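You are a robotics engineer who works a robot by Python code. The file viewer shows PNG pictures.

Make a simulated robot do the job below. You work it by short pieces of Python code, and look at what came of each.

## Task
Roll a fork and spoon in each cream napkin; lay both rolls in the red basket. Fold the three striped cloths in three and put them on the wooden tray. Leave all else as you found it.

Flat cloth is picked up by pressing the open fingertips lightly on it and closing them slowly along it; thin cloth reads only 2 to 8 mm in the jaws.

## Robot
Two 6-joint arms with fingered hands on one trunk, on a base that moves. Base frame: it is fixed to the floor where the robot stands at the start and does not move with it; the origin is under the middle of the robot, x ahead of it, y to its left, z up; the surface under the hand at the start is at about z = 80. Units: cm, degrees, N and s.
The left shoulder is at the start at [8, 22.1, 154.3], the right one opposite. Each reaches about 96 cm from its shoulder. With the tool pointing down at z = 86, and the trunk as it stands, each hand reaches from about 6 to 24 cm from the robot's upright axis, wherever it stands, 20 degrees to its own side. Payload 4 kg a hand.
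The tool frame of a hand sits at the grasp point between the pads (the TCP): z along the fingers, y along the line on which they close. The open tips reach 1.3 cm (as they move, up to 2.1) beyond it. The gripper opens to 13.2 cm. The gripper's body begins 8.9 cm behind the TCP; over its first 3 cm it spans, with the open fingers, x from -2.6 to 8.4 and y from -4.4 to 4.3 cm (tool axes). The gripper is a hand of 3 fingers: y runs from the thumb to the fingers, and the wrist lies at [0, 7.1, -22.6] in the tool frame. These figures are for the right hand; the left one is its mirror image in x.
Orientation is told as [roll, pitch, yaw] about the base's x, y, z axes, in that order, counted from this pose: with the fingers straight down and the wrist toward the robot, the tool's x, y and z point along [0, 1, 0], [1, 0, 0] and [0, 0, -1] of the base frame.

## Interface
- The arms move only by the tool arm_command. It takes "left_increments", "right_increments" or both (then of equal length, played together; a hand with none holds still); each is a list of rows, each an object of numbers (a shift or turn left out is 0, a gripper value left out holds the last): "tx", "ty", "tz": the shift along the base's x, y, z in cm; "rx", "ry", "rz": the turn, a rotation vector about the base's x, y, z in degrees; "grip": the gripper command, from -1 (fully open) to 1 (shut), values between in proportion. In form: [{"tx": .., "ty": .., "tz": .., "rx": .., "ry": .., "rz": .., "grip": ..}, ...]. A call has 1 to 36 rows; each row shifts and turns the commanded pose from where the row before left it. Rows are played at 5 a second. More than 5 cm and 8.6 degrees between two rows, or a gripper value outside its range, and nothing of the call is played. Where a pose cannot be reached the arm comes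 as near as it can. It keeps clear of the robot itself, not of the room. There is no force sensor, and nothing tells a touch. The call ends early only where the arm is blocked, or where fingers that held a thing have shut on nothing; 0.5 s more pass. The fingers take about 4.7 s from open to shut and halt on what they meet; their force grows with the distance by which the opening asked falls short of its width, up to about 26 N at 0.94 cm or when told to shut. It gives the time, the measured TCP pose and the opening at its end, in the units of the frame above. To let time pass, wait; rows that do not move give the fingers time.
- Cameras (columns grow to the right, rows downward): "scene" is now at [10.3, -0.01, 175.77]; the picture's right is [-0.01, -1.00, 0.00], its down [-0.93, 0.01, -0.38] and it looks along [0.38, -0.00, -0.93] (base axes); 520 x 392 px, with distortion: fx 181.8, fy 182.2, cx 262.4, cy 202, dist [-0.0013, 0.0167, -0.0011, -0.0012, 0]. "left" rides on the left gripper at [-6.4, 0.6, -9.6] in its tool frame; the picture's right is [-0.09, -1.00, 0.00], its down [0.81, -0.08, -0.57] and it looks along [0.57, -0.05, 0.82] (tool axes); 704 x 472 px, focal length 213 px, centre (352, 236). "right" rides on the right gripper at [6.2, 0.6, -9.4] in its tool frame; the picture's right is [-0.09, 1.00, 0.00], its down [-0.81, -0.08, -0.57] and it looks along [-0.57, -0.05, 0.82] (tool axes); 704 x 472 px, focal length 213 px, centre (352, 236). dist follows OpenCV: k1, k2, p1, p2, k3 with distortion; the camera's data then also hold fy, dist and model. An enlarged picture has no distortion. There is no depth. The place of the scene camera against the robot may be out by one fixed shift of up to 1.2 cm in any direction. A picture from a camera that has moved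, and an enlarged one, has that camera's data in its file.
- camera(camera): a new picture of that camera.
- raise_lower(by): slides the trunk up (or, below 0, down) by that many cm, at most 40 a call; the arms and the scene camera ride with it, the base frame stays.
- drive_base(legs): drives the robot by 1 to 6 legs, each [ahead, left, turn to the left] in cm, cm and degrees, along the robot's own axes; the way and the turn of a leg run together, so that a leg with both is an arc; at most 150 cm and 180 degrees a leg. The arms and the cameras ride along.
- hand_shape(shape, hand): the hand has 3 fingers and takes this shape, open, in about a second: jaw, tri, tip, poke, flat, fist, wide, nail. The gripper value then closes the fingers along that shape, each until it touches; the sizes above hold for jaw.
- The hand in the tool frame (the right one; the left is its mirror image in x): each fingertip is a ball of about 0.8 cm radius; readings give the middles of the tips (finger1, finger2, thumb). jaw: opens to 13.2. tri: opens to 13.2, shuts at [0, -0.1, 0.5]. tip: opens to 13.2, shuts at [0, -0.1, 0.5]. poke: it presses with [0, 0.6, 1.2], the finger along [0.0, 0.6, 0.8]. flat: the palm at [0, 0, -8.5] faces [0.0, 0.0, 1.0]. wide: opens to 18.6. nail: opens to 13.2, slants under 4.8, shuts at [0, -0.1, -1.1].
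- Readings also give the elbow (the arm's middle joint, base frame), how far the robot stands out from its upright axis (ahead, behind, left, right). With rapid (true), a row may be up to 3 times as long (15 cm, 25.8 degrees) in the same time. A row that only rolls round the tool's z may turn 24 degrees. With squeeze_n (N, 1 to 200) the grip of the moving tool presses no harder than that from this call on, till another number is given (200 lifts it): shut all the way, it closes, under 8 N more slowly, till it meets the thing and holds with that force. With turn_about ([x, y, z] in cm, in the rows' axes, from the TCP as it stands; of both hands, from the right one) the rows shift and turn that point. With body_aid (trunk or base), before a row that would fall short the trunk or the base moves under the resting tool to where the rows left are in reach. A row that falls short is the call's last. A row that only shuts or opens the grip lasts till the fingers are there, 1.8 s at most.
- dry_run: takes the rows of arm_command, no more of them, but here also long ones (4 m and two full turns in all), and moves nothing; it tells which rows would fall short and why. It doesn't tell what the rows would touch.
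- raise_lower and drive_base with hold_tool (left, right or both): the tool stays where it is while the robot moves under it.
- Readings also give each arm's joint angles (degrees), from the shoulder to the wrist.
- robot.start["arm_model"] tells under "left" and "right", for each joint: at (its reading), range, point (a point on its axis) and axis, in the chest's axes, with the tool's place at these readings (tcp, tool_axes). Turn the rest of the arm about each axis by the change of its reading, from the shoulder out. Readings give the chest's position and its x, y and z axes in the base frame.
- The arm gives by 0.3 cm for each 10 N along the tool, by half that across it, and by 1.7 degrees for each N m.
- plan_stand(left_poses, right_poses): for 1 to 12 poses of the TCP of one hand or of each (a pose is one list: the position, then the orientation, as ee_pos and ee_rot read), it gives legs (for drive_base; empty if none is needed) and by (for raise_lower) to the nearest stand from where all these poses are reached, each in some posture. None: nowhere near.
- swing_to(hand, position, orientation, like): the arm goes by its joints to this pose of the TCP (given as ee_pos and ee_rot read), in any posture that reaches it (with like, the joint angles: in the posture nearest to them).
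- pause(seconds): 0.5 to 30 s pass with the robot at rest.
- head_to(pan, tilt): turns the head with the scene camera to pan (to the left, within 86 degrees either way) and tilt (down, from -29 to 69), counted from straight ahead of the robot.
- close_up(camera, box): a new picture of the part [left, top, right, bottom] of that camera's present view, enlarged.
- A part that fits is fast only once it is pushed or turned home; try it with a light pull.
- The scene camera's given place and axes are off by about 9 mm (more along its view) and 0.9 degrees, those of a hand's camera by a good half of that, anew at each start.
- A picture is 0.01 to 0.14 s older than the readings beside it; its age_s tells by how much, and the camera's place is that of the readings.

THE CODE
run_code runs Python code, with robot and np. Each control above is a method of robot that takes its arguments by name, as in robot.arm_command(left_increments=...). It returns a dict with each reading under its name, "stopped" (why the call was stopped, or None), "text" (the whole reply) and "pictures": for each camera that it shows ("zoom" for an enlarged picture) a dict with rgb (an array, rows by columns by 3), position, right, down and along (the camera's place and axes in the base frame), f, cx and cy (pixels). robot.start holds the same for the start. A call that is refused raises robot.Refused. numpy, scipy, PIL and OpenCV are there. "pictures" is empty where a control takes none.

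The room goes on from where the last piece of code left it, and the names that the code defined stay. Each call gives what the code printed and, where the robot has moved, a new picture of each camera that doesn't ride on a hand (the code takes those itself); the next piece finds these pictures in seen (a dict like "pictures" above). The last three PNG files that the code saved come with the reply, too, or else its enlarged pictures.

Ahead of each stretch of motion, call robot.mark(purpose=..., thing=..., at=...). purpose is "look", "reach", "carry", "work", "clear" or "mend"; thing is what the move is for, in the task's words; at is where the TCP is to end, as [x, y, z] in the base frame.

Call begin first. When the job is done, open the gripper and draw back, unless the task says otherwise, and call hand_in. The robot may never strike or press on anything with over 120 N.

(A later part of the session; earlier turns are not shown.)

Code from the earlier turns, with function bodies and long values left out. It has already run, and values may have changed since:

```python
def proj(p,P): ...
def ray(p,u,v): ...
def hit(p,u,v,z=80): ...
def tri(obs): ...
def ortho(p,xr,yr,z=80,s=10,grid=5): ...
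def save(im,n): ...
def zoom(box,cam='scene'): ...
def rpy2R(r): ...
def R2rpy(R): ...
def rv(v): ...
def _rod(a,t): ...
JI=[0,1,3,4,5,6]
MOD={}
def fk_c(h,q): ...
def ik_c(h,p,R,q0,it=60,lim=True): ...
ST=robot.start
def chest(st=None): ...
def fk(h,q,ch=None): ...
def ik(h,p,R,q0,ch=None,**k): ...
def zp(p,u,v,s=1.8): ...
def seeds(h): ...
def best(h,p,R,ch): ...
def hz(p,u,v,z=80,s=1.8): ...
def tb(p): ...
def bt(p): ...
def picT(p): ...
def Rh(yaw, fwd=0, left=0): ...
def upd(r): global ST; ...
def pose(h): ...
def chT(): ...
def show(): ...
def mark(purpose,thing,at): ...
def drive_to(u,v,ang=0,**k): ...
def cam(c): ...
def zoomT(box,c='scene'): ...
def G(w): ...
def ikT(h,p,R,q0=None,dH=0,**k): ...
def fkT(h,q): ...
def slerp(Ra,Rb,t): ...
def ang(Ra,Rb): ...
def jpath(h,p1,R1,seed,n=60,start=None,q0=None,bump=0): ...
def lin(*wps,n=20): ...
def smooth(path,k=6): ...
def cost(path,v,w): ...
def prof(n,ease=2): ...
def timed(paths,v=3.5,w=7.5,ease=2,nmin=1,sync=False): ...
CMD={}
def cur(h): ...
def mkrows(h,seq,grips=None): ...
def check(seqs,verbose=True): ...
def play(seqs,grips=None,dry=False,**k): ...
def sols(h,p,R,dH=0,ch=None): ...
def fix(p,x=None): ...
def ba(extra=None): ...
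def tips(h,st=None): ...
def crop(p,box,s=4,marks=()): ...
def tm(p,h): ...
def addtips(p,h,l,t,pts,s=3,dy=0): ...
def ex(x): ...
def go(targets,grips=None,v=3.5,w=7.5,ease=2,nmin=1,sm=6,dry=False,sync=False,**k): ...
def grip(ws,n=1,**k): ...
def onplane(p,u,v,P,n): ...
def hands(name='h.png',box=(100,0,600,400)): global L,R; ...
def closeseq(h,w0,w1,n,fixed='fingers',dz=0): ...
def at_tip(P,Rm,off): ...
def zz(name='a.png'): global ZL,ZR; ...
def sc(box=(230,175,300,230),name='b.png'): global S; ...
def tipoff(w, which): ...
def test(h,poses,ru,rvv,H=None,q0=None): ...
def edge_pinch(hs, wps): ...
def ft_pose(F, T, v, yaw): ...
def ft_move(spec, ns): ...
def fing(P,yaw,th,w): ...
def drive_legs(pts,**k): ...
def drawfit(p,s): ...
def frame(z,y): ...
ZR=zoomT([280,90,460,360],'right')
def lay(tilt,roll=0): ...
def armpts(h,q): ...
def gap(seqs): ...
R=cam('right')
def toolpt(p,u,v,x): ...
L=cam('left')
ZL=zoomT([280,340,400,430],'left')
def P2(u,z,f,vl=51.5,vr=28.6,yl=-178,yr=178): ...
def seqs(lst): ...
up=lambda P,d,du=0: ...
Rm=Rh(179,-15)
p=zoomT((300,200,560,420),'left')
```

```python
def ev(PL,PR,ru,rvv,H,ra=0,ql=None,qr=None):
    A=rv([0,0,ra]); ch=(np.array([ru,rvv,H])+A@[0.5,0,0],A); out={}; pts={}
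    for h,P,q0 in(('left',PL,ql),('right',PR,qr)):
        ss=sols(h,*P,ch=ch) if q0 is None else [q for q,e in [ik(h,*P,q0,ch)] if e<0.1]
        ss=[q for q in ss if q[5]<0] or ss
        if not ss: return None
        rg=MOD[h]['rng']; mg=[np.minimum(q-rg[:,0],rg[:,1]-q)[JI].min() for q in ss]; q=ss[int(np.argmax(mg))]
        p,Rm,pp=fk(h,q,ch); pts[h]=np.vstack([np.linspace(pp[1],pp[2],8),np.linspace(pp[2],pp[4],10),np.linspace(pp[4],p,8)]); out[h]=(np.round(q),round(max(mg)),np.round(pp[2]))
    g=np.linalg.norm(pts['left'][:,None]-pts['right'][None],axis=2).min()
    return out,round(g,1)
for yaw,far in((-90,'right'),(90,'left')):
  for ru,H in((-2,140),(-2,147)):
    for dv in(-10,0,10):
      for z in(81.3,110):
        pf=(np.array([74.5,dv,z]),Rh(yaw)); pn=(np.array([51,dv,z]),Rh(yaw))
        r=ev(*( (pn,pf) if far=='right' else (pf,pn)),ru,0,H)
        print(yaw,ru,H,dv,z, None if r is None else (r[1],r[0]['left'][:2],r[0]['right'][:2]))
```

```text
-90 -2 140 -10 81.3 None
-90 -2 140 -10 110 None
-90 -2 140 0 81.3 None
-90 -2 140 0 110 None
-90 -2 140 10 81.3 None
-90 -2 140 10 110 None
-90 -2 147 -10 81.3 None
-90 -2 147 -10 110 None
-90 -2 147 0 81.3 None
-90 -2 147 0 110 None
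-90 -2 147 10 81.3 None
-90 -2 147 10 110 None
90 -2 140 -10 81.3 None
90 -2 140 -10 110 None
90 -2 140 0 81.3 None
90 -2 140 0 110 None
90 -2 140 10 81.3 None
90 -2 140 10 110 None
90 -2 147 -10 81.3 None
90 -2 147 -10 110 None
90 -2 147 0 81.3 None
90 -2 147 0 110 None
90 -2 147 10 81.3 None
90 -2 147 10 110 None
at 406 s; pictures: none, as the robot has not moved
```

```python
print({k:v for k,v in ST.items() if 'stand' in k or 'out' in k}, [k for k in ST])
import time
def mkch(ru,rvv,ra,H):
    A=rv([0,0,ra]); return (np.array([ru,rvv,H])+A@[0.5,0,0],A)
def evseq(pl,ch,q0=None):
    # pl: list of {hand:(p,R)} ; returns min margin, min gap, min elbow z
    best=None; Q={}
    for h in('left','right'):
        ss=[q for q in sols(h,*pl[0][h],ch=ch) if q[5]<0] if q0 is None else [q0[h]]
        bb=None; rg=MOD[h]['rng']
        for q in ss:
            qs=[];mg=999
            for d in pl:
                q,e=ik(h,*d[h],q,ch)
                if e>0.1: mg=-1;break
                qs.append(q); mg=min(mg,np.minimum(q-rg[:,0],rg[:,1]-q)[JI].min())
            if mg>=0 and (bb is None or mg>bb[0]): bb=(mg,qs)
        if bb is None: return None
        Q[h]=bb
    g=999;ez=999
    for i in range(len(pl)):
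        pts={}
        for h in Q:
            p,Rm,pp=fk(h,Q[h][1][i],ch); pts[h]=np.vstack([np.linspace(pp[1],pp[2],8),np.linspace(pp[2],pp[4],10),np.linspace(pp[4],p,8)]); ez=min(ez,pp[2][2])
        g=min(g,np.linalg.norm(pts['left'][:,None]-pts['right'][None],axis=2).min())
    return dict(mg=(round(Q['left'][0]),round(Q['right'][0])),gap=round(g,1),ez=round(ez),ql=np.round(Q['left'][1][0]),qr=np.round(Q['right'][1][0]))
t0=time.time()
for ra in(0,-20,-35,-50):
  for H in(130,140):
    for d in(10,25,40,55):
        pl=[{'left':(np.array([70,v,z]),Rh(90)),'right':(np.array([46,v,z]),Rh(90))} for v,z in((0,82.5),(13,96))]
        r=evseq(pl,mkch(-2,d,ra,H))
        if r: print(ra,H,d,r)
print(time.time()-t0)
```

```text
{'stands out': [48.0, 29.0, 31.0, 31.0], "left joints allow a turn about the tool's z of": [10.0, -80.0], "right joints allow a turn about the tool's z of": [70.0, -10.0], 'right hand out of reach, approached as far as the arm can': 'row 14 (row 14: joint 3 at its end (1 is at the shoulder); short by 0.4 cm and 0.0 degrees)'} ['stopped', 'text', 't', 'left_ee_pos', 'left_ee_rot', 'left_gripper_width', 'left_shape', 'left_fingertips', 'left_joint angles', 'left_elbow', 'right_ee_pos', 'right_ee_rot', 'right_gripper_width', 'right_shape', 'right_fingertips', 'right_joint angles', 'right_elbow', 'trunk travel left (down, up)', 'robot x, y, heading', 'stands out', 'chest position', 'chest axes', 'head pan, tilt', 'pictures', 'arm_model', "left joints allow a turn about the tool's z of", "right joints allow a turn about the tool's z of", 'stopped in row 5 (right hand)', 'right hand out of reach, approached as far as the arm can', 'stopped in row 6 (left hand)']
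-50 130 40 {'mg': (16, 3), 'gap': np.float64(13.9), 'ez': 103, 'ql': array([ 11.,  48.,   0.,  44.,  33., -68., 123.]), 'qr': array([ -38.,   39.,    0.,   59.,  -39.,  -89., -105.])}
-50 140 10 {'mg': (4, 7), 'gap': np.float64(2.3), 'ez': 106, 'ql': array([ 38.,  21.,   0.,  74.,  39., -85., 102.]), 'qr': array([-66.,  48.,   0.,  27., -38., -89., -68.])}
-50 140 25 {'mg': (15, 6), 'gap': np.float64(8.1), 'ez': 108, 'ql': array([ 23.,  30.,   0.,  58.,  37., -72., 111.]), 'qr': array([-52.,  39.,   0.,  44., -40., -86., -83.])}
2.290105104446411
at 406 s; pictures: none, as the robot has not moved
```

```python
print(ST['trunk travel left (down, up)'])
t0=time.time(); res=[]
for yl,yr in((90,90),(-90,-90),(90,-90)):
 for far in('left','right'):
  for ra in((0,-20,-35,-50,-65) if far=='left' else (0,20,35)):
   for H in(122,132,142):
    for d in((-10,5,20,35,50,65) if far=='left' else (15,0,-15,-30,-45)):
        ul,ur=(70,46) if far=='left' else (46,70)
        pl=[{'left':(np.array([ul,v,z]),Rh(yl)),'right':(np.array([ur,v,z]),Rh(yr))} for v,z in((0,82.5),(0,96))]
        r=evseq(pl,mkch(-1,d,ra,H))
        if r and r['gap']>13: print(yl,yr,far,ra,H,d,r)
print(time.time()-t0)
```

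```text
[-70.5, 13.5]
90 90 left -35 132 35 {'mg': (23, 2), 'gap': np.float64(15.3), 'ez': 100, 'ql': array([ -4.,  56.,   0.,  25.,  36., -59., 116.]), 'qr': array([ -29.,   25.,    0.,   80.,  -40.,  -98., -104.])}
90 90 left -50 122 35 {'mg': (16, 0), 'gap': np.float64(15.0), 'ez': 95, 'ql': array([ 14.,  41.,   0.,  70.,  31., -85., 131.]), 'qr': array([ -43.,   39.,    0.,   74.,  -41., -103., -111.])}
90 90 left -50 132 35 {'mg': (26, 9), 'gap': np.float64(14.2), 'ez': 104, 'ql': array([ 14.,  38.,   0.,  57.,  33., -73., 123.]), 'qr': array([ -43.,   36.,    0.,   63.,  -40.,  -92., -101.])}
90 90 left -50 142 35 {'mg': (29, 19), 'gap': np.float64(14.3), 'ez': 114, 'ql': array([ 14.,  44.,   0.,  31.,  39., -55., 109.]), 'qr': array([-43.,  39.,   0.,  40., -41., -77., -89.])}
90 90 left -65 122 35 {'mg': (9, 8), 'gap': np.float64(14.2), 'ez': 93, 'ql': array([ 33.,  34.,   0.,  83.,  33., -92., 131.]), 'qr': array([ -55.,   49.,    0.,   56.,  -39.,  -95., -107.])}
90 90 left -65 122 50 {'mg': (26, 22), 'gap': np.float64(16.7), 'ez': 101, 'ql': array([ 22.,  50.,   0.,  52.,  29., -75., 133.]), 'qr': array([ -43.,   61.,    0.,   32.,  -37.,  -78., -109.])}
90 -90 left 0 132 -10 {'mg': (11, 11), 'gap': np.float64(13.5), 'ez': 97, 'ql': array([ -5.,  44.,   0.,  47.,  40., -88.,  94.]), 'qr': array([-33.,  14.,   0.,  96.,  33., -87., 128.])}
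90 -90 left -20 132 5 {'mg': (12, 3), 'gap': np.float64(16.8), 'ez': 97, 'ql': array([  4.,  33.,   0.,  66.,  38., -88., 109.]), 'qr': array([-34.,  17.,   0.,  92.,  39., -96., 113.])}
90 -90 left -20 142 5 {'mg': (23, 15), 'gap': np.float64(18.5), 'ez': 107, 'ql': array([  4.,  35.,   0.,  46.,  40., -73.,  97.]), 'qr': array([-34.,  16.,   0.,  77.,  39., -83., 102.])}
90 -90 left -35 132 5 {'mg': (6, 6), 'gap': np.float64(14.5), 'ez': 100, 'ql': array([ 23.,  25.,   0.,  81.,  39., -94., 109.]), 'qr': array([-46.,  26.,   0.,  78.,  39., -94., 108.])}
90 -90 left -35 142 5 {'mg': (17, 17), 'gap': np.float64(16.5), 'ez': 109, 'ql': array([ 23.,  24.,   0.,  65.,  39., -81.,  99.]), 'qr': array([-46.,  27.,   0.,  61.,  40., -81.,  97.])}
90 -90 left -35 142 20 {'mg': (29, 6), 'gap': np.float64(22.0), 'ez': 110, 'ql': array([  8.,  35.,   0.,  46.,  39., -66., 106.]), 'qr': array([-30.,  25.,   0.,  64.,  40., -92.,  86.])}
90 -90 left -50 132 20 {'mg': (12, 0), 'gap': np.float64(18.6), 'ez': 100, 'ql': array([ 27.,  25.,   0.,  80.,  36., -88., 117.]), 'qr': array([ -44.,   35.,    0.,   63.,   41., -101.,   91.])}
90 -90 left -50 142 5 {'mg': (11, 20), 'gap': np.float64(14.1), 'ez': 107, 'ql': array([ 43.,  18.,   0.,  75.,  40., -87.,  97.]), 'qr': array([-58.,  39.,   0.,  40.,  41., -76.,  89.])}
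90 -90 left -50 142 20 {'mg': (23, 10), 'gap': np.float64(20.3), 'ez': 110, 'ql': array([ 27.,  25.,   0.,  64.,  38., -74., 107.]), 'qr': array([-44.,  38.,   0.,  41.,  40., -86.,  78.])}
90 -90 left -65 132 20 {'mg': (6, 4), 'gap': np.float64(16.0), 'ez': 98, 'ql': array([ 48.,  20.,   0.,  88.,  38., -93., 115.]), 'qr': array([-56.,  48.,   0.,  40.,  40., -95.,  82.])}
90 -90 right 0 132 0 {'mg': (3, 19), 'gap': np.float64(17.1), 'ez': 95, 'ql': array([-21.,   8.,   0., 105.,  37., -95., 120.]), 'qr': array([-13.,  49.,   0.,  38.,  40., -79.,  99.])}
90 -90 right 20 132 0 {'mg': (7, 9), 'gap': np.float64(14.7), 'ez': 98, 'ql': array([-39.,  19.,   0.,  89.,  38., -92., 116.]), 'qr': array([  9.,  31.,   0.,  70.,  39., -92., 106.])}
90 -90 right 20 142 0 {'mg': (19, 19), 'gap': np.float64(16.5), 'ez': 108, 'ql': array([-39.,  18.,   0.,  73.,  38., -79., 106.]), 'qr': array([  9.,  32.,   0.,  51.,  40., -78.,  94.])}
90 -90 right 20 142 -15 {'mg': (7, 18), 'gap': np.float64(21.8), 'ez': 107, 'ql': array([-22.,  14.,   0.,  80.,  40., -92.,  94.]), 'qr': array([ -5.,  49.,   0.,  20.,  43., -58.,  95.])}
90 -90 right 35 142 0 {'mg': (21, 13), 'gap': np.float64(14.4), 'ez': 109, 'ql': array([-51.,  29.,   0.,  57.,  40., -77., 100.]), 'qr': array([ 28.,  23.,   0.,  67.,  40., -85.,  95.])}
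90 -90 right 35 142 -15 {'mg': (10, 25), 'gap': np.float64(20.3), 'ez': 110, 'ql': array([-36.,  24.,   0.,  64.,  40., -89.,  90.]), 'qr': array([ 12.,  30.,   0.,  55.,  39., -72., 105.])}
25.84046483039856
at 406 s; pictures: none, as the robot has not moved
```

```python
sc((300,150,360,200),'b.png'); Sw=S
sc((0,140,60,200),'d.png')
```

```text
at 406 s; pictures: b.png, d.png
```

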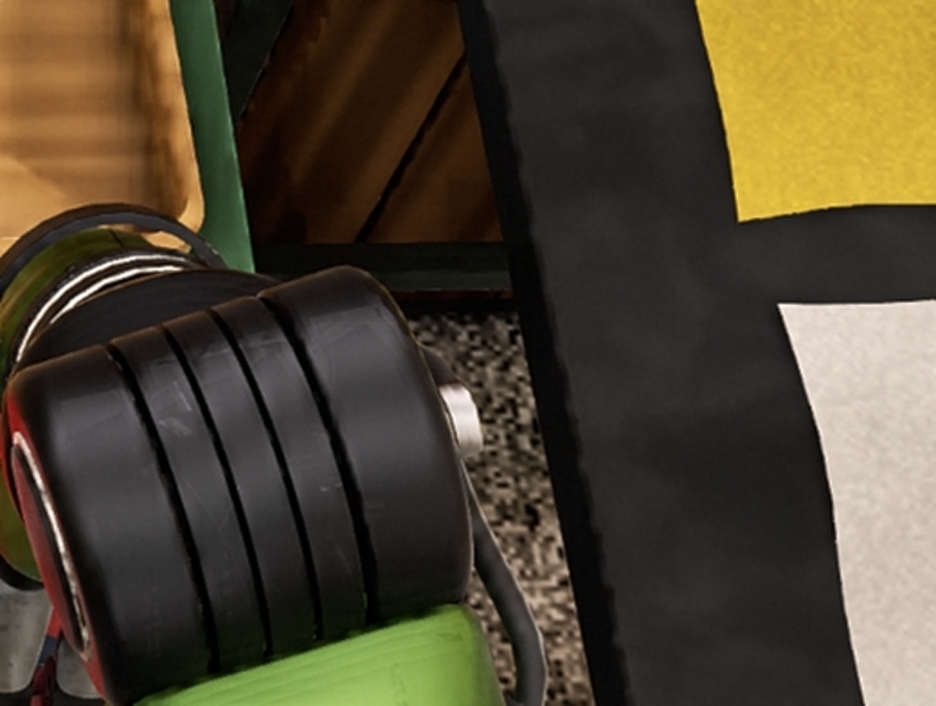

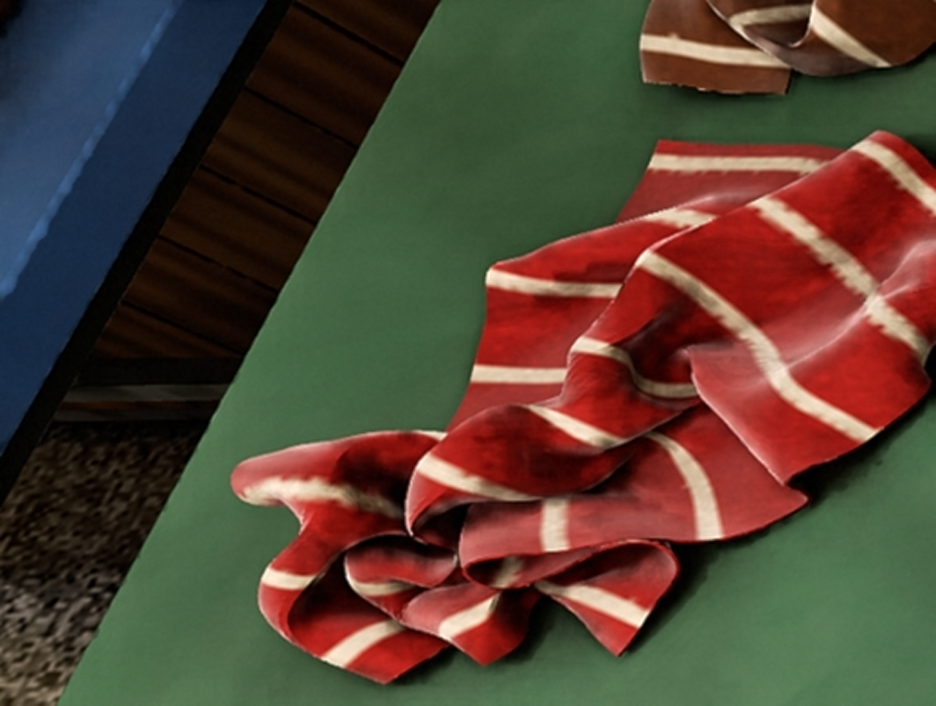

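```python
print(hit(*zp(fix(Sw),460,305),0), hit(*zp(fix(S),130,422),0))
t0=time.time(); res=[]
for far in('left','right'):
  for ra in((-10,-20,-30,-40) if far=='left' else (10,20,30,40)):
   for H in(134,138,142):
    for rvv in(range(30,66,5) if far=='left' else range(0,40,5)):
        ul,ur=(74.3,51.2) if far=='left' else (51.2,74.3)
        pl=[{'left':(np.array([ul-du,v,z]),Rh(90)),'right':(np.array([ur-du,v,z]),Rh(-90))} for du,v,z in((0,41,81.2),(4,38,95),(4,35,108),(4,22,95),(4,35,82),(4,24,81.3))]
        r=evseq(pl,mkch(-1,rvv,ra,H))
        if r and r['gap']>14: print(far,ra,H,rvv,r)
print(time.time()-t0)
```

```text
[  88.21666328 -106.18669738    0.        ] [ 85.89657769 221.50593989   0.        ]
left -20 142 35 {'mg': (7, 6), 'gap': np.float64(14.3), 'ez': 107, 'ql': array([ 15.,  45.,   0.,  26.,  42., -73.,  81.]), 'qr': array([-43.,  33.,   0.,  48.,  40., -68., 103.])}
left -30 138 40 {'mg': (3, 1), 'gap': np.float64(14.1), 'ez': 105, 'ql': array([ 23.,  33.,   0.,  55.,  40., -84.,  94.]), 'qr': array([-47.,  36.,   0.,  50.,  39., -76., 101.])}
left -30 142 40 {'mg': (6, 4), 'gap': np.float64(14.9), 'ez': 109, 'ql': array([ 23.,  35.,   0.,  44.,  41., -77.,  88.]), 'qr': array([-47.,  39.,   0.,  38.,  41., -69.,  94.])}
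left -30 142 45 {'mg': (10, 1), 'gap': np.float64(17.0), 'ez': 109, 'ql': array([ 18.,  38.,   0.,  40.,  41., -73.,  91.]), 'qr': array([-42.,  35.,   0.,  45.,  41., -74.,  93.])}
11.233049154281616
at 406 s; pictures: none, as the robot has not moved
```

```python
def PU(ul,ur,v,z,t=0,tr=None):  # pair along u ; t: fingers tilted toward +v
    return {'left':(np.array([ul,v,z]),Rh(90,0,t)),'right':(np.array([ur,v,z]),Rh(-90,0,t if tr is None else tr))}
t0=time.time(); res=[]
for ra in(-15,-25,-35):
  for H in(142,145,148):
    for rvv in(38,44,50,56):
        r0=evseq([PU(74.3,51.2,41,81.2)],mkch(-2,rvv,ra,H))
        if not r0: continue
        for du in(0,4):
          for v0 in(41,35):
            pl=[PU(74.3-du,51.2-du,*a) for a in((v0,108.5),(v0-13,95),(v0+1,83,-25),(v0-10,81.3))]
            r=evseq(pl,mkch(-2,rvv,ra,H),q0={'left':r0['ql'],'right':r0['qr']})
            if r and r['gap']>14 and min(r['mg'])>1: print(ra,H,rvv,du,v0,r0['mg'],r0['gap'],r)
print(time.time()-t0)
```

```text
-25 142 38 4 35 (27, 38) 18.6 {'mg': (7, 5), 'gap': np.float64(14.1), 'ez': 109, 'ql': array([  12.,   39.,    0.,   84.,   41., -108.,  121.]), 'qr': array([ -40.,   33.,    0.,   95.,   42., -110.,  126.])}
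-25 142 44 4 41 (13, 40) 21.1 {'mg': (7, 5), 'gap': np.float64(14.1), 'ez': 109, 'ql': array([  12.,   39.,    0.,   84.,   41., -108.,  121.]), 'qr': array([ -40.,   33.,    0.,   95.,   42., -110.,  126.])}
-35 142 44 4 35 (39, 21) 18.7 {'mg': (7, 3), 'gap': np.float64(15.2), 'ez': 110, 'ql': array([  19.,   36.,    0.,   89.,   40., -108.,  125.]), 'qr': array([ -42.,   37.,    0.,   88.,   44., -112.,  119.])}
-35 142 50 4 41 (34, 30) 20.8 {'mg': (7, 3), 'gap': np.float64(15.2), 'ez': 110, 'ql': array([  19.,   36.,    0.,   89.,   40., -108.,  125.]), 'qr': array([ -42.,   37.,    0.,   88.,   44., -112.,  119.])}
3.2639119625091553
at 406 s; pictures: none, as the robot has not moved
```

```python
for ra in(-25,-30,-35,-40):
  for H in(143,145.2):
    for rvv in(41,45,49):
        r0=evseq([PU(74.3,51.2,41,81.2)],mkch(-2,rvv,ra,H))
        if not r0: print(ra,H,rvv,'no pinch'); continue
        for du in(4,):
          for v0 in(41,37):
            pl=[PU(74.3-du,51.2-du,*a) for a in((v0,108.5),(v0-13,95),(v0+1,83,-25),(v0-10,81.3))]
            r=evseq(pl,mkch(-2,rvv,ra,H),q0={'left':r0['ql'],'right':r0['qr']})
            print(ra,H,rvv,v0,r0['mg'],r0['gap'],None if not r else (r['mg'],r['gap']))
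```

```text
-25 143 41 41 (10, 39) 20.9 None
-25 143 41 37 (10, 39) 20.9 None
-25 143 45 no pinch
-25 143 49 no pinch
-25 145.2 41 no pinch
-25 145.2 45 no pinch
-25 145.2 49 no pinch
-30 143 41 41 (32, 26) 18.9 ((4, 9), np.float64(12.4))
-30 143 41 37 (32, 26) 18.9 ((7, 6), np.float64(13.9))
-30 143 45 41 (26, 34) 20.3 ((7, 6), np.float64(13.9))
-30 143 45 37 (26, 34) 20.3 ((10, 3), np.float64(15.5))
-30 143 49 41 (10, 38) 22.2 None
-30 143 49 37 (10, 38) 22.2 None
-30 145.2 41 no pinch
-30 145.2 45 no pinch
-30 145.2 49 no pinch
-35 143 41 no pinch
-35 143 45 41 (37, 10) 19.3 None
-35 143 45 37 (37, 10) 19.3 None
-35 143 49 41 (32, 23) 20.7 ((8, 4), np.float64(14.8))
-35 143 49 37 (32, 23) 20.7 ((11, 2), np.float64(16.4))
-35 145.2 41 no pinch
-35 145.2 45 no pinch
-35 145.2 49 no pinch
-40 143 41 no pinch
-40 143 45 no pinch
-40 143 49 no pinch
-40 145.2 41 no pinch
-40 145.2 45 no pinch
-40 145.2 49 no pinch
at 406 s; pictures: none, as the robot has not moved
```

```python
mark('reach','blue striped cloth',[51.2,41,81.2])
drive_to(-2,45.5,-31); CMD.clear()
upd(robot.raise_lower(by=-3.2)); CMD.clear(); show()
sc((130,90,330,240),'b.png')
save(ortho(fix(S),(40,86),(5,92),80.2,12,5),'c.png')
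```

```text
left [39.9  43.36 93.81] [  1.6   9.9 159.1] w 4.58 jaw q [-10.5, -29.3, 0.0, 138.0, -16.5, -61.3, -157.3]
right [26.58 12.53 93.91] [ -0.5   4.  145.7] w 3.2 jaw q [-20.1, -15.1, 0.0, 130.3, -16.3, -74.1, -157.8]
robot [-2.19 45.76] -31.0 H 142.02 t 412.0
at 412 s; pictures: scene, b.png, c.png
```

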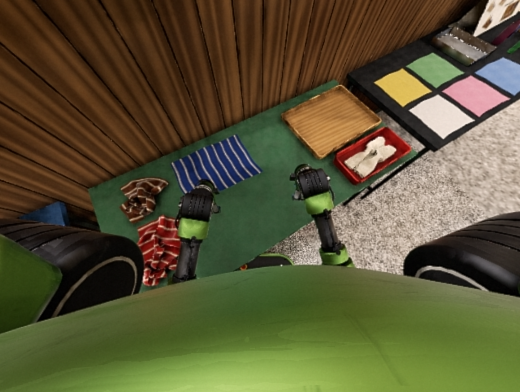

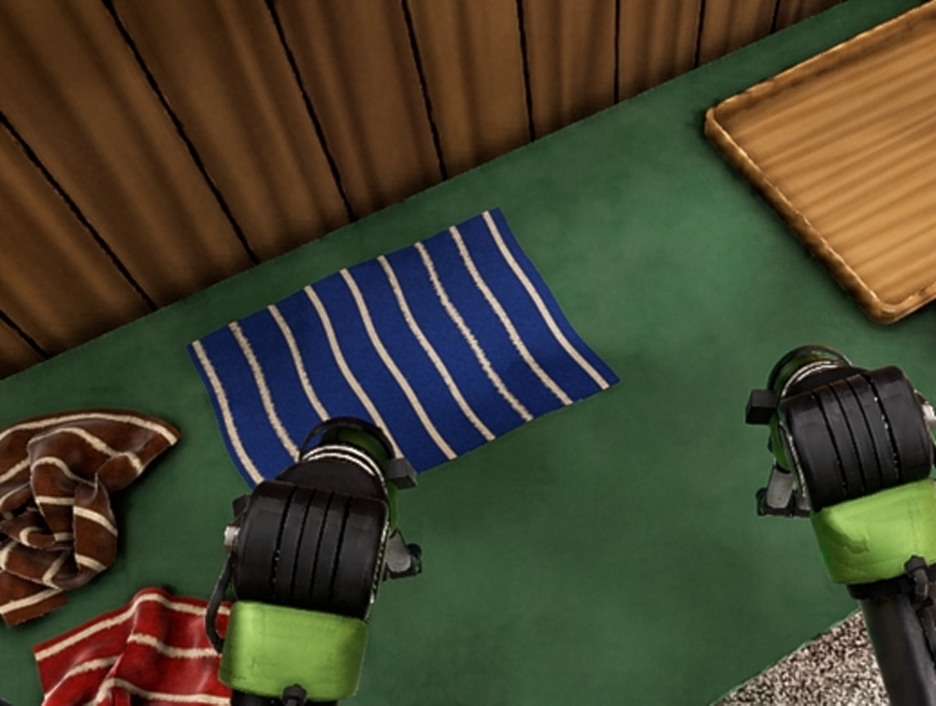

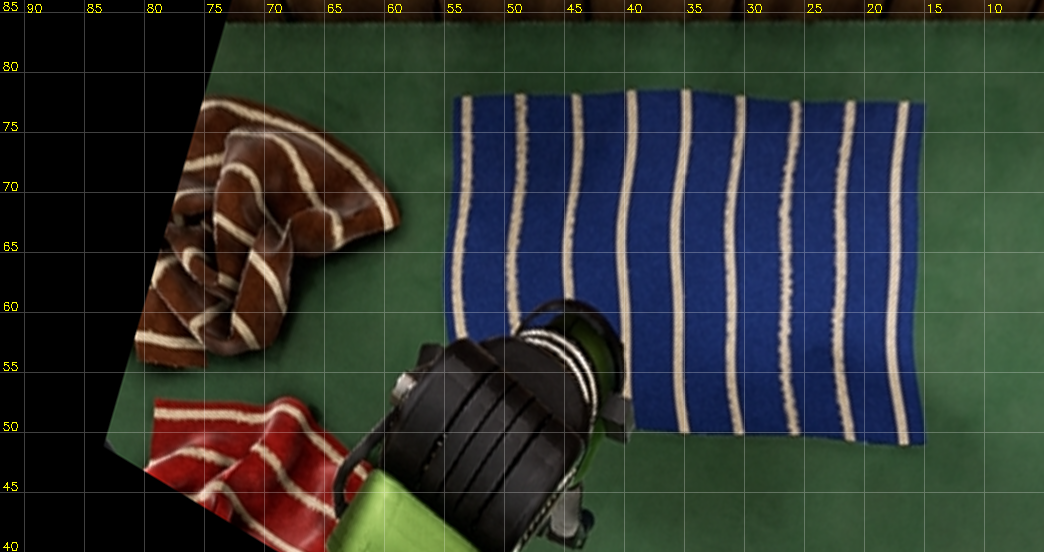

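```python
A=PU(75.3,52.6,41.1,87); B=PU(75.3,52.6,41.1,81.2)
for h in A: print(h,sols(h,*A[h]),sols(h,*B[h]))
paths={}
for h,seed in(('left',[18,38,0,40,41,-73,91]),('right',[-42,35,0,45,41,-74,93])):
    paths[h],q1=jpath(h,*A[h],seed,bump=0)
    P=np.array([p for p,_ in paths[h]]); print(h,np.round(P[::6],0).tolist())
sq=timed(paths,v=4.5,w=8.4,ease=2); print(check(sq),gap(sq))
```

```text
left [array([ 19.5,  40. ,   0. ,  45.6,  39.8, -79.4,  96.1])] [array([ 19.5,  48.2,   0. ,  20. ,  43.4, -66.2,  84. ])]
right [array([-42. ,  39.8,   0. ,  46. ,  40. , -79.8,  95.9])] [array([-42. ,  47.6,   0. ,  21.2,  43.4, -67. ,  84.1])]
left [[40.0, 43.0, 94.0], [41.0, 37.0, 91.0], [45.0, 31.0, 90.0], [50.0, 28.0, 91.0], [58.0, 26.0, 91.0], [65.0, 27.0, 91.0], [72.0, 30.0, 90.0], [76.0, 34.0, 88.0], [77.0, 37.0, 86.0], [77.0, 40.0, 86.0]]
right [[27.0, 13.0, 94.0], [33.0, 19.0, 92.0], [39.0, 24.0, 92.0], [45.0, 28.0, 93.0], [50.0, 30.0, 93.0], [55.0, 31.0, 93.0], [58.0, 32.0, 92.0], [60.0, 33.0, 90.0], [59.0, 34.0, 88.0], [56.0, 38.0, 87.0]]
left n 39 err 0.01 margin 10.5 jump 7.0 [ 19.  40.   0.  46.  40. -79.  96.] zmin 85.7
right n 39 err 0.02 margin 16.3 jump 7.0 [-42.  40.   0.  46.  40. -80.  96.] zmin 86.5
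True 4.5
at 412 s; pictures: none, as the robot has not moved
```

```python
def jpath2(h,p1,R1,seed,dq=None,n=60,pw=None):
    p0,R0=pose(h); q0=np.array(ST[h+'_joint angles'],float)
    q1,e=ikT(h,p1,R1,seed); assert e<0.1,(e,q1)
    pa,Ra,_=fkT(h,q0); out=[]; dq=np.zeros(7) if dq is None else np.array(dq,float); pw=np.ones(7) if pw is None else np.array(pw,float)
    for t in np.linspace(0,1,n):
        p,R,_=fkT(h,q0+(q1-q0)*t**pw+dq*np.sin(np.pi*t))
        out.append((p+(1-t)*(p0-pa), slerp(R0@Ra.T,np.eye(3),t)@R))
    return out
for a,b in((12,-8),(16,-12),(20,-14)):
    paths={'left':jpath2('left',*A['left'],[18,38,0,40,41,-73,91],[a,0,0,3,0,0,0],pw=[1,1.4,1,1.4,1,1,1]),'right':jpath2('right',*A['right'],[-42,35,0,45,41,-74,93],[b,0,0,0,0,0,0],pw=[1,1.2,1,1.2,1,1,1])}
    sq=timed(paths,v=4.5,w=8.4,ease=2,sync=True); print(a,b,check(sq),gap(sq))
    for h in sq: print(h,np.round(np.array([p for p,_ in sq[h]])[::4],0).tolist())
```

```text
left n 39 err 0.02 margin 9.7 jump 7.2 [ 19.  40.   0.  46.  40. -79.  96.] zmin 85.9
right n 39 err 0.01 margin 16.1 jump 7.2 [-42.  40.   0.  46.  40. -80.  96.] zmin 86.5
12 -8 True 9.7
left [[40.0, 43.0, 94.0], [41.0, 40.0, 94.0], [45.0, 37.0, 95.0], [52.0, 36.0, 96.0], [60.0, 37.0, 96.0], [68.0, 39.0, 95.0], [74.0, 43.0, 93.0], [78.0, 45.0, 89.0], [78.0, 45.0, 86.0], [76.0, 42.0, 86.0]]
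right [[27.0, 13.0, 94.0], [32.0, 21.0, 93.0], [37.0, 28.0, 93.0], [42.0, 34.0, 94.0], [47.0, 38.0, 95.0], [52.0, 39.0, 94.0], [56.0, 40.0, 92.0], [57.0, 39.0, 89.0], [56.0, 39.0, 87.0], [54.0, 41.0, 87.0]]
left n 39 err 0.02 margin 9.7 jump 7.4 [ 19.  40.   0.  46.  40. -79.  96.] zmin 85.9
right n 39 err 0.01 margin 16.0 jump 7.4 [-42.  40.   0.  46.  40. -80.  96.] zmin 86.5
16 -12 True 11.2
left [[40.0, 43.0, 94.0], [41.0, 40.0, 94.0], [46.0, 38.0, 94.0], [53.0, 38.0, 96.0], [61.0, 39.0, 96.0], [69.0, 43.0, 95.0], [75.0, 46.0, 93.0], [78.0, 48.0, 89.0], [79.0, 46.0, 86.0], [76.0, 42.0, 86.0]]
right [[27.0, 13.0, 94.0], [32.0, 21.0, 93.0], [36.0, 30.0, 93.0], [41.0, 36.0, 94.0], [46.0, 41.0, 95.0], [51.0, 43.0, 94.0], [54.0, 44.0, 92.0], [56.0, 43.0, 89.0], [56.0, 41.0, 87.0], [53.0, 41.0, 87.0]]
left n 40 err 0.02 margin 9.7 jump 7.3 [ 19.  40.   0.  46.  40. -79.  96.] zmin 85.9
right n 40 err 0.01 margin 16.0 jump 7.3 [-42.  40.   0.  46.  40. -80.  96.] zmin 86.5
20 -14 True 12.6
left [[40.0, 43.0, 94.0], [42.0, 41.0, 94.0], [46.0, 39.0, 94.0], [53.0, 40.0, 95.0], [61.0, 42.0, 96.0], [69.0, 46.0, 96.0], [75.0, 50.0, 93.0], [79.0, 51.0, 90.0], [79.0, 49.0, 87.0], [77.0, 44.0, 86.0]]
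right [[27.0, 13.0, 94.0], [31.0, 21.0, 93.0], [36.0, 30.0, 93.0], [40.0, 37.0, 94.0], [45.0, 42.0, 95.0], [49.0, 45.0, 94.0], [53.0, 46.0, 93.0], [56.0, 45.0, 90.0], [56.0, 43.0, 87.0], [54.0, 41.0, 86.0]]
at 412 s; pictures: none, as the robot has not moved
```

```python
def bodypts(h,p,Rm):
    s=1 if h=='right' else -1
    loc=np.array([[s*8.4,0,-9],[s*8.4,4.4,-11],[s*8.4,-4.4,-11],[0,8.2,1],[0,-8.4,1],[0,8,-5],[0,-8,-5],[-s*2.8,0,0],[0,12,-22.6],[5,7,-22.6],[-5,7,-22.6],[0,2,-26]])
    return p+loc@Rm.T
def ext(sq):
    for h in sq:
        P=np.vstack([bodypts(h,*x) for x in sq[h]]); print(h,'umax %.1f zmin %.1f'%(P[:,0].max(),P[:,2].min()))
for a,b in((8,8),(10,12)):
    paths={'left':jpath2('left',*A['left'],[18,38,0,40,41,-73,91],[a,0,0,6,0,0,0],pw=[1,1.8,1,2.0,1,1,1]),'right':jpath2('right',*A['right'],[-42,35,0,45,41,-74,93],[b,0,0,0,0,0,0],pw=[1,1.2,1,1.2,1,1,1])}
    sq=timed(paths,v=4.5,w=8.5,ease=2,sync=True); print(a,b,check(sq),gap(sq)); ext(sq)
    for h in sq: print(h,np.round(np.array([p for p,_ in sq[h]])[::4],0).tolist())
```

```text
left n 39 err 0.02 margin 8.6 jump 7.1 [ 19.  40.   0.  46.  40. -79.  96.] zmin 86.7
right n 39 err 0.01 margin 16.1 jump 7.1 [-42.  40.   0.  46.  40. -80.  96.] zmin 86.5
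8 8 True 15.3
left umax 83.7 zmin 85.2
right umax 64.1 zmin 83.9
left [[40.0, 43.0, 94.0], [40.0, 40.0, 96.0], [43.0, 36.0, 99.0], [49.0, 35.0, 102.0], [56.0, 35.0, 104.0], [64.0, 37.0, 103.0], [71.0, 40.0, 99.0], [76.0, 42.0, 93.0], [78.0, 43.0, 88.0], [76.0, 42.0, 87.0]]
right [[27.0, 13.0, 94.0], [32.0, 17.0, 93.0], [38.0, 21.0, 93.0], [44.0, 22.0, 94.0], [50.0, 23.0, 95.0], [55.0, 23.0, 94.0], [59.0, 24.0, 92.0], [59.0, 27.0, 89.0], [58.0, 32.0, 87.0], [54.0, 39.0, 87.0]]
left n 39 err 0.02 margin 8.6 jump 7.1 [ 19.  40.   0.  46.  40. -79.  96.] zmin 86.7
right n 39 err 0.02 margin 16.1 jump 7.1 [-42.  40.   0.  46.  40. -80.  96.] zmin 86.5
10 12 True 18.6
left umax 83.7 zmin 85.2
right umax 63.9 zmin 83.9
left [[40.0, 43.0, 94.0], [40.0, 40.0, 96.0], [43.0, 37.0, 99.0], [49.0, 36.0, 102.0], [57.0, 36.0, 104.0], [65.0, 39.0, 103.0], [72.0, 42.0, 99.0], [77.0, 44.0, 93.0], [78.0, 44.0, 88.0], [76.0, 42.0, 87.0]]
right [[27.0, 13.0, 94.0], [31.0, 16.0, 93.0], [37.0, 19.0, 93.0], [44.0, 19.0, 94.0], [50.0, 19.0, 95.0], [55.0, 18.0, 94.0], [58.0, 20.0, 92.0], [60.0, 24.0, 89.0], [58.0, 30.0, 87.0], [54.0, 39.0, 87.0]]
at 412 s; pictures: none, as the robot has not moved
```

```python
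play(sq,{'left':9.5,'right':9.5})
hands('h.png',(0,0,704,472)); sc((150,110,300,223),'b.png')
save(np.hstack([ortho(fix(L),(42,86),(12,58),80.2,14,2),ortho(fix(R),(42,86),(12,58),80.2,14,2)]),'c.png')
```

```text
left at [75.28 41.06 86.98] off [-0.   -0.04 -0.03] ang 0.2 w 9.5 t 421.7
right at [52.54 41.07 86.93] off [-0.04 -0.03 -0.07] ang 0.1 w 9.5 t 421.7
at 422 s; pictures: scene, h.png, b.png, c.png
```

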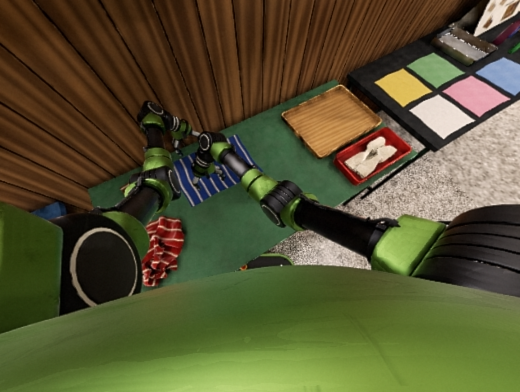

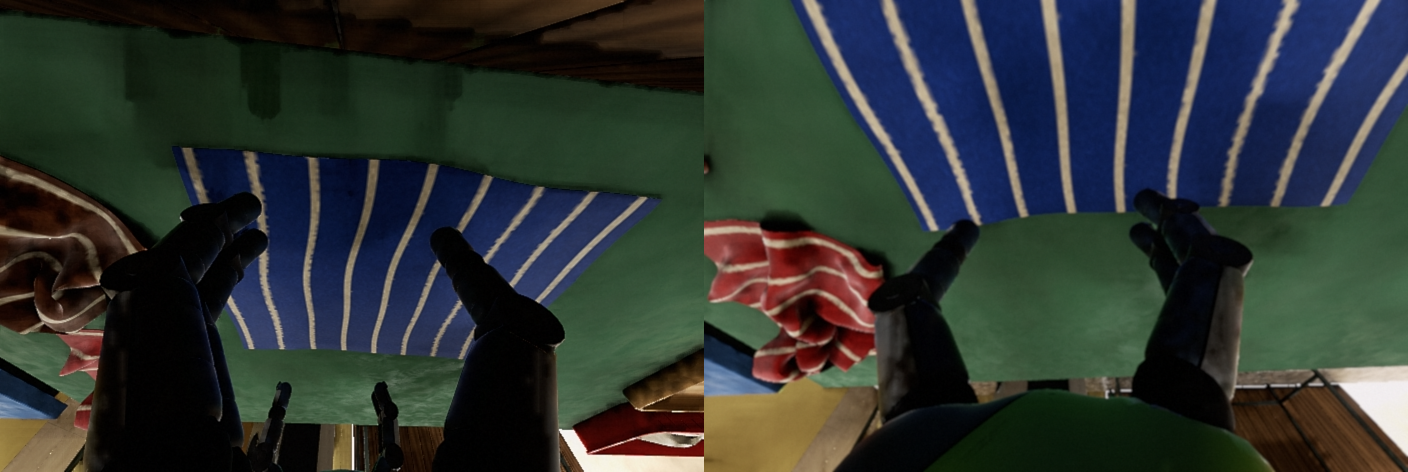

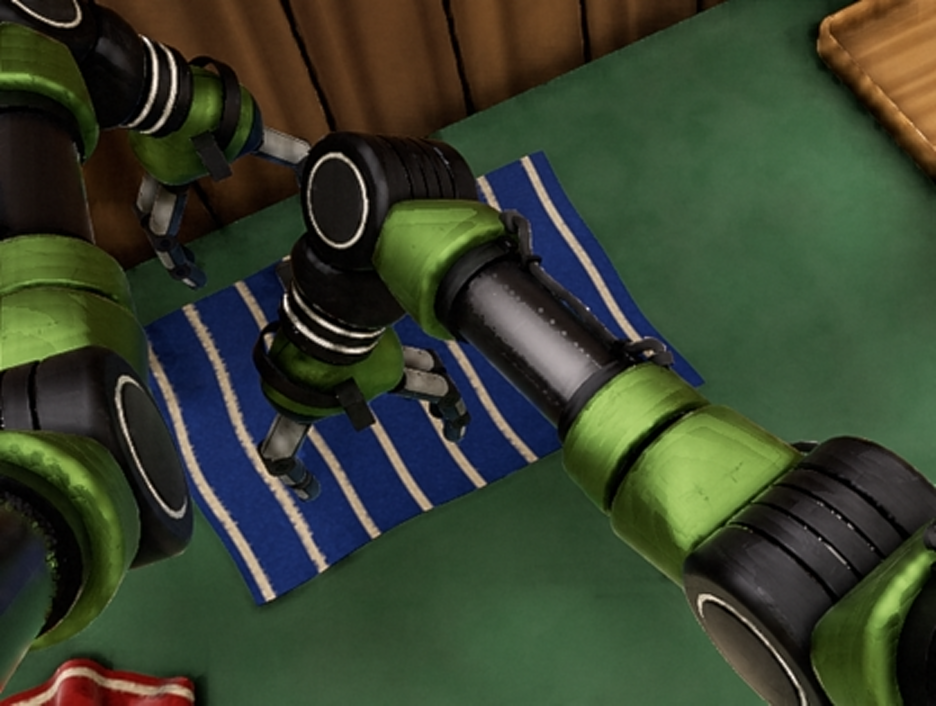

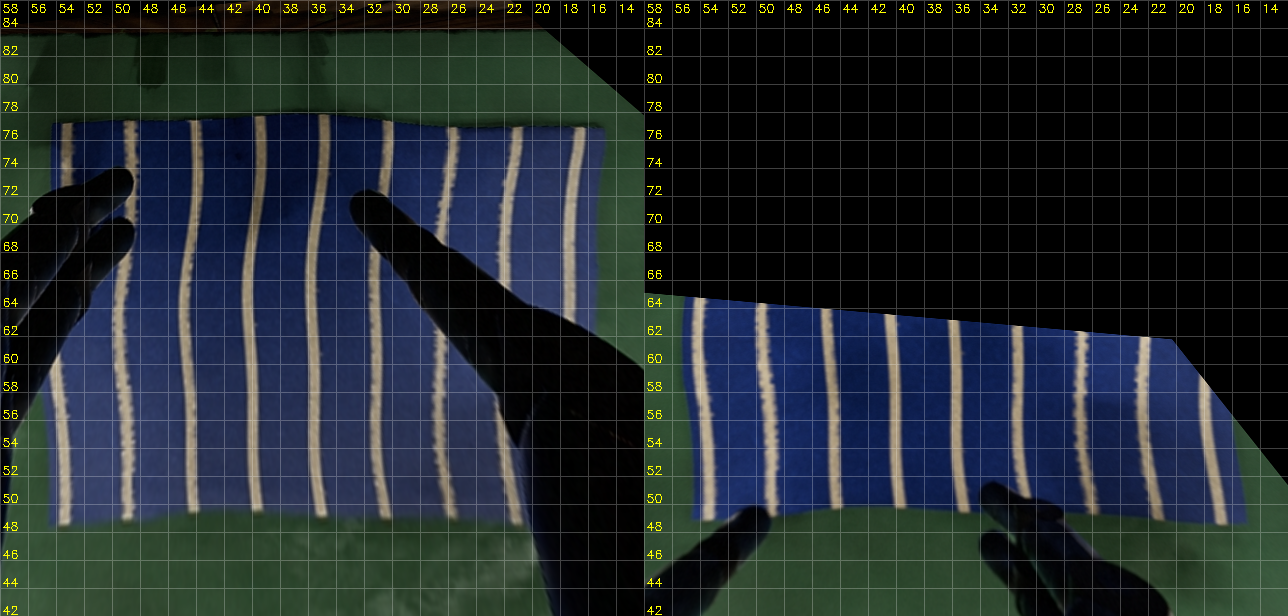

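```python
B={'left':(np.array([75.0,41.2,81.2]),Rh(90,0,0.5)),'right':(np.array([52.3,41.4,81.2]),Rh(-90,0,-0.5))}
go({h:[up(B[h],1.0),B[h]] for h in B},v=1.3,ease=3)
print(tips('left'),tips('right'))
mark('work','blue striped cloth',[47.5,38,108])
ws=list(np.linspace(9.5,5.5,11)[1:])
play({h:[B[h]]*10 for h in B},{h:ws for h in B})
print(tips('left'),tips('right'))
def zb(name='a.png',box=(172,110,532,350)):
    global ZL,ZR
    ZL=zoomT(box,'left'); ZR=zoomT(box,'right'); im=np.vstack([ZL['rgb'],ZR['rgb']]); save((255*(im/255.)**0.7).astype(np.uint8),name)
zb()
```

```text
left at [75.04 41.13 81.43] off [ 0.04 -0.07  0.23] ang 0.2 w 9.48 t 424.0
right at [52.33 41.4  81.43] off [0.03 0.   0.23] ang 0.2 w 9.48 t 424.0
[[76.20994269 46.63954662 80.98046906]
 [73.91010551 46.64625857 80.8765273 ]
 [75.0592497  35.5274573  80.95086398]] [[53.54843144 35.90180285 80.99009221]
 [51.12820358 35.80969382 80.9267437 ]
 [52.36663241 46.93712753 81.07170217]]
left at [75.06 41.18 81.24] off [ 0.06 -0.02  0.04] ang 0.3 w 2.78 t 429.4
right at [52.35 41.39 81.26] off [ 0.05 -0.01  0.06] ang 0.2 w 2.83 t 429.4
[[76.21198516 42.78044898 81.03239609]
 [73.88224653 42.77679192 80.95426437]
 [75.04719649 39.47763988 81.17103024]] [[53.57980083 39.59410716 81.01188858]
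 [51.16006566 39.74795293 80.98005827]
 [52.46603482 43.16688959 81.05826717]]
at 429 s; pictures: scene, a.png
```

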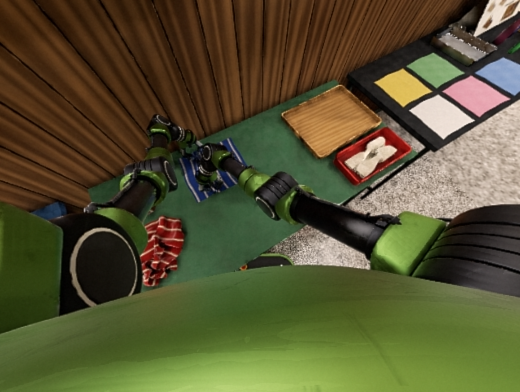

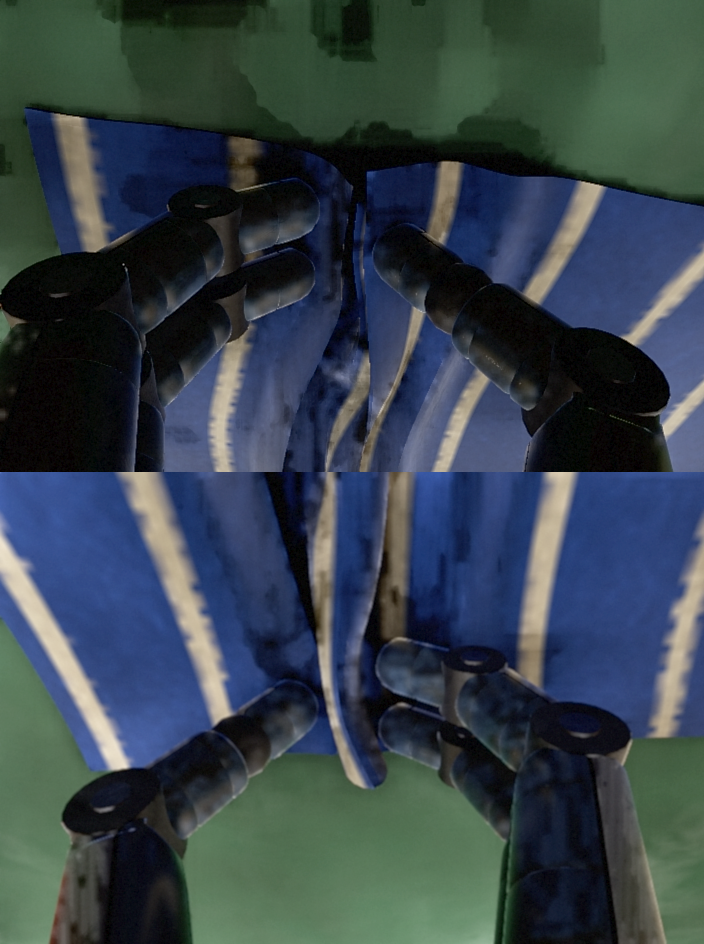

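```python
def gam(im,g=0.6): return (255*(im/255.)**g).astype(np.uint8)
p=zoomT((270,160,440,273),'left'); q=zoomT((200,200,520,413),'left'); save(gam(np.vstack([p['rgb'],q['rgb']]),0.55),'a.png')
sc((165,120,255,210),'b.png')
```

```text
at 429 s; pictures: a.png, b.png
```

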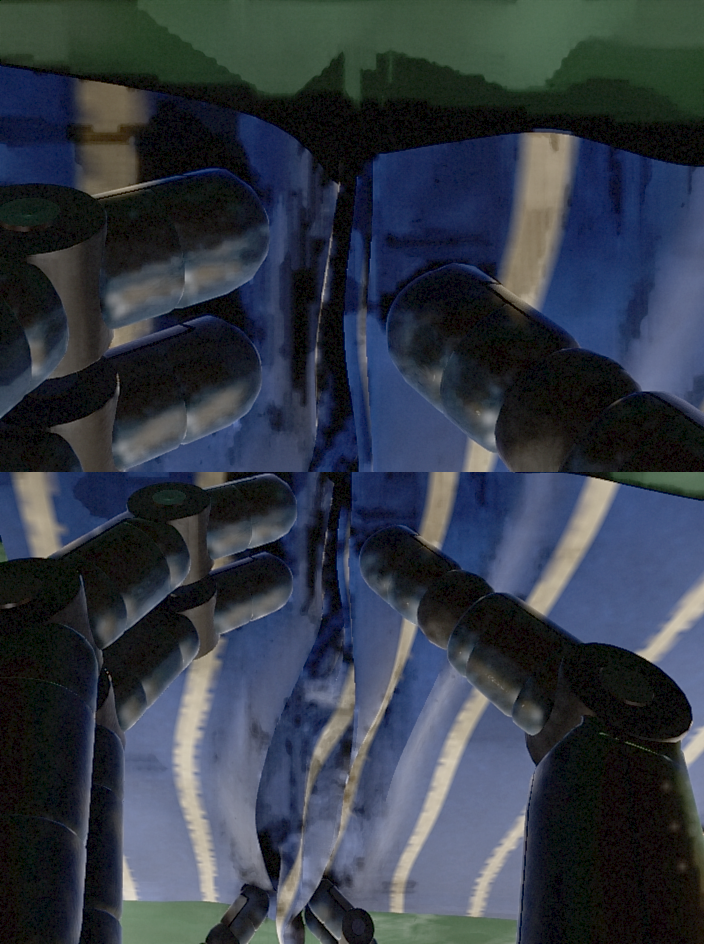

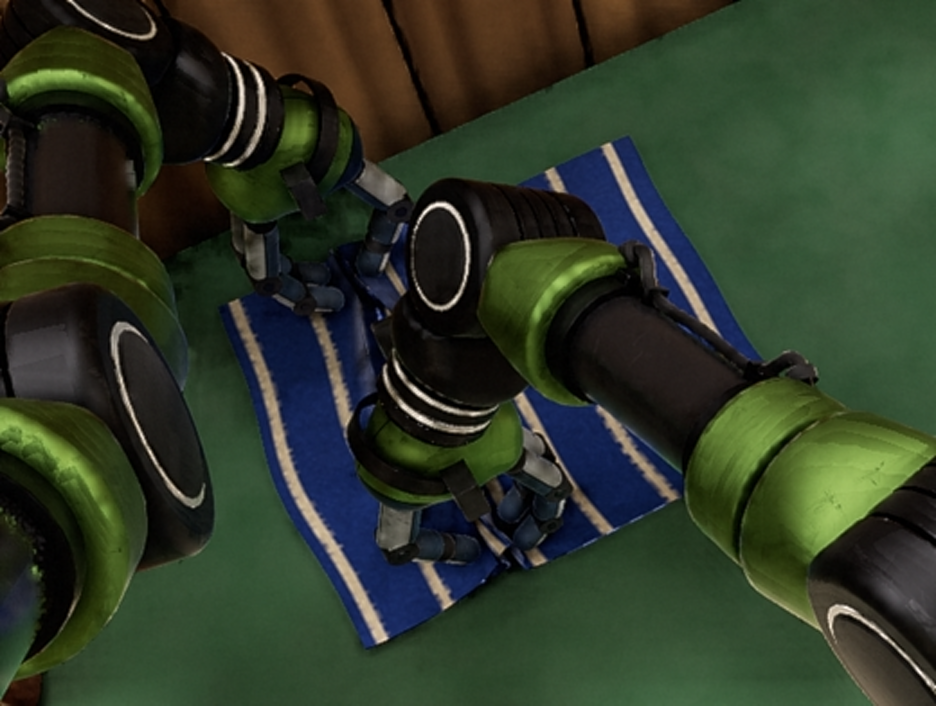

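```python
hands('h.png',(0,0,704,472))
save(gam(np.hstack([ortho(fix(L),(42,86),(12,58),80.3,14,2),ortho(fix(R),(42,86),(12,58),80.3,14,2)]),0.7),'c.png')
save(ortho(fix(S),(42,86),(12,58),80.3,14,2),'d.png')
```

```text
at 429 s; pictures: h.png, c.png, d.png
```

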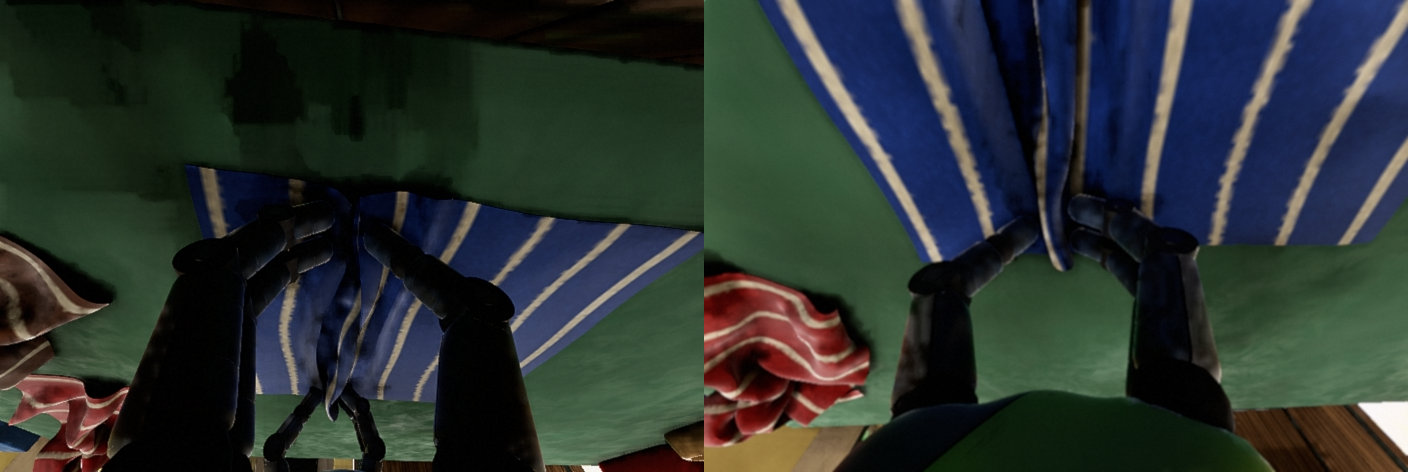

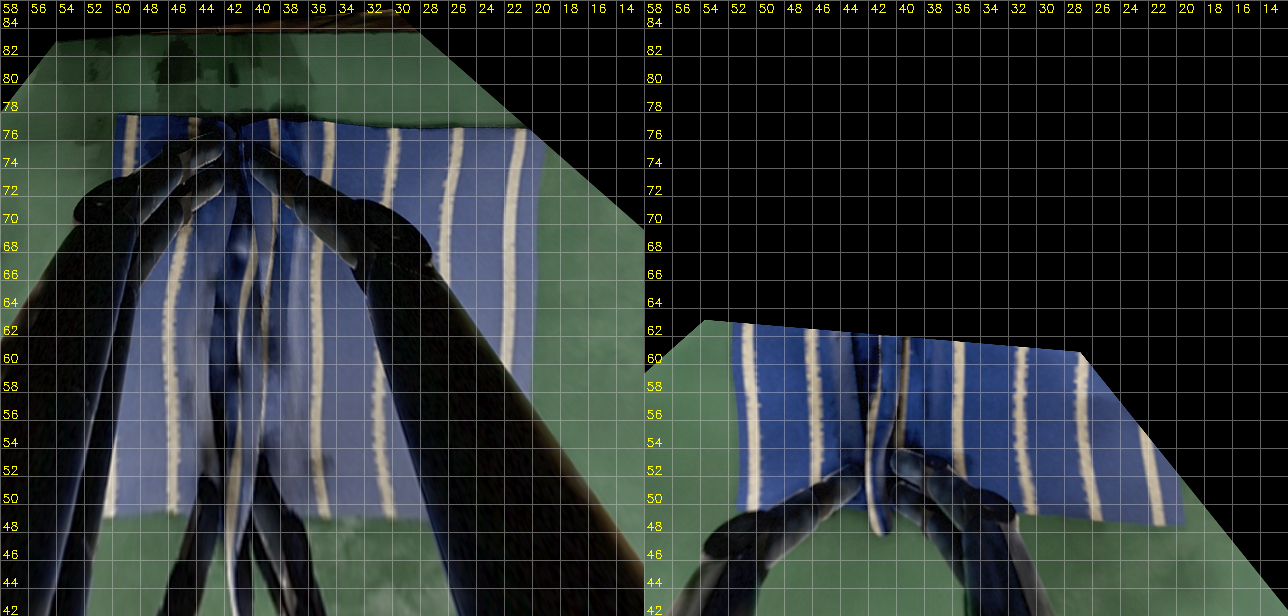

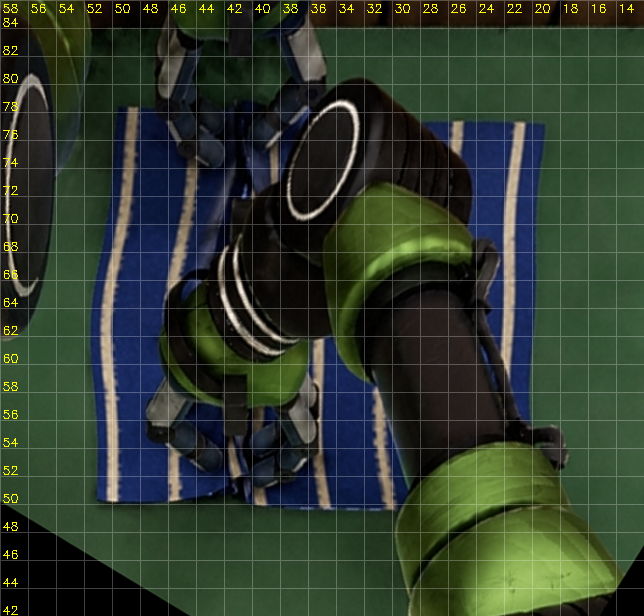

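```python
mark('mend','blue striped cloth',[75,41.2,81.2])
wl=[3.5,4.2,4.9,5.6,6.3,7.0,7.7,8.4,8.8]; wr=[2.2,1.6,1.0,0.5,0,0,0,0,0]
play({h:[B[h]]*9 for h in B},{'left':wl,'right':wr})
print(tips('left'),tips('right'))
zb()
```

```text
left at [75.13 41.26 81.45] off [0.13 0.06 0.25] ang 0.4 w 5.93 t 432.5
right at [52.32 41.43 81.26] off [0.02 0.03 0.06] ang 0.2 w 1.08 t 432.5
[[76.35554455 45.48809601 81.01809114]
 [73.96595825 45.35979368 81.0141112 ]
 [75.08182027 37.87352157 80.97830822]] [[53.45358275 40.6667376  80.97994701]
 [51.0838155  40.73009409 80.90518645]
 [52.31610114 42.20966714 81.06182526]]
at 433 s; pictures: scene, a.png
```

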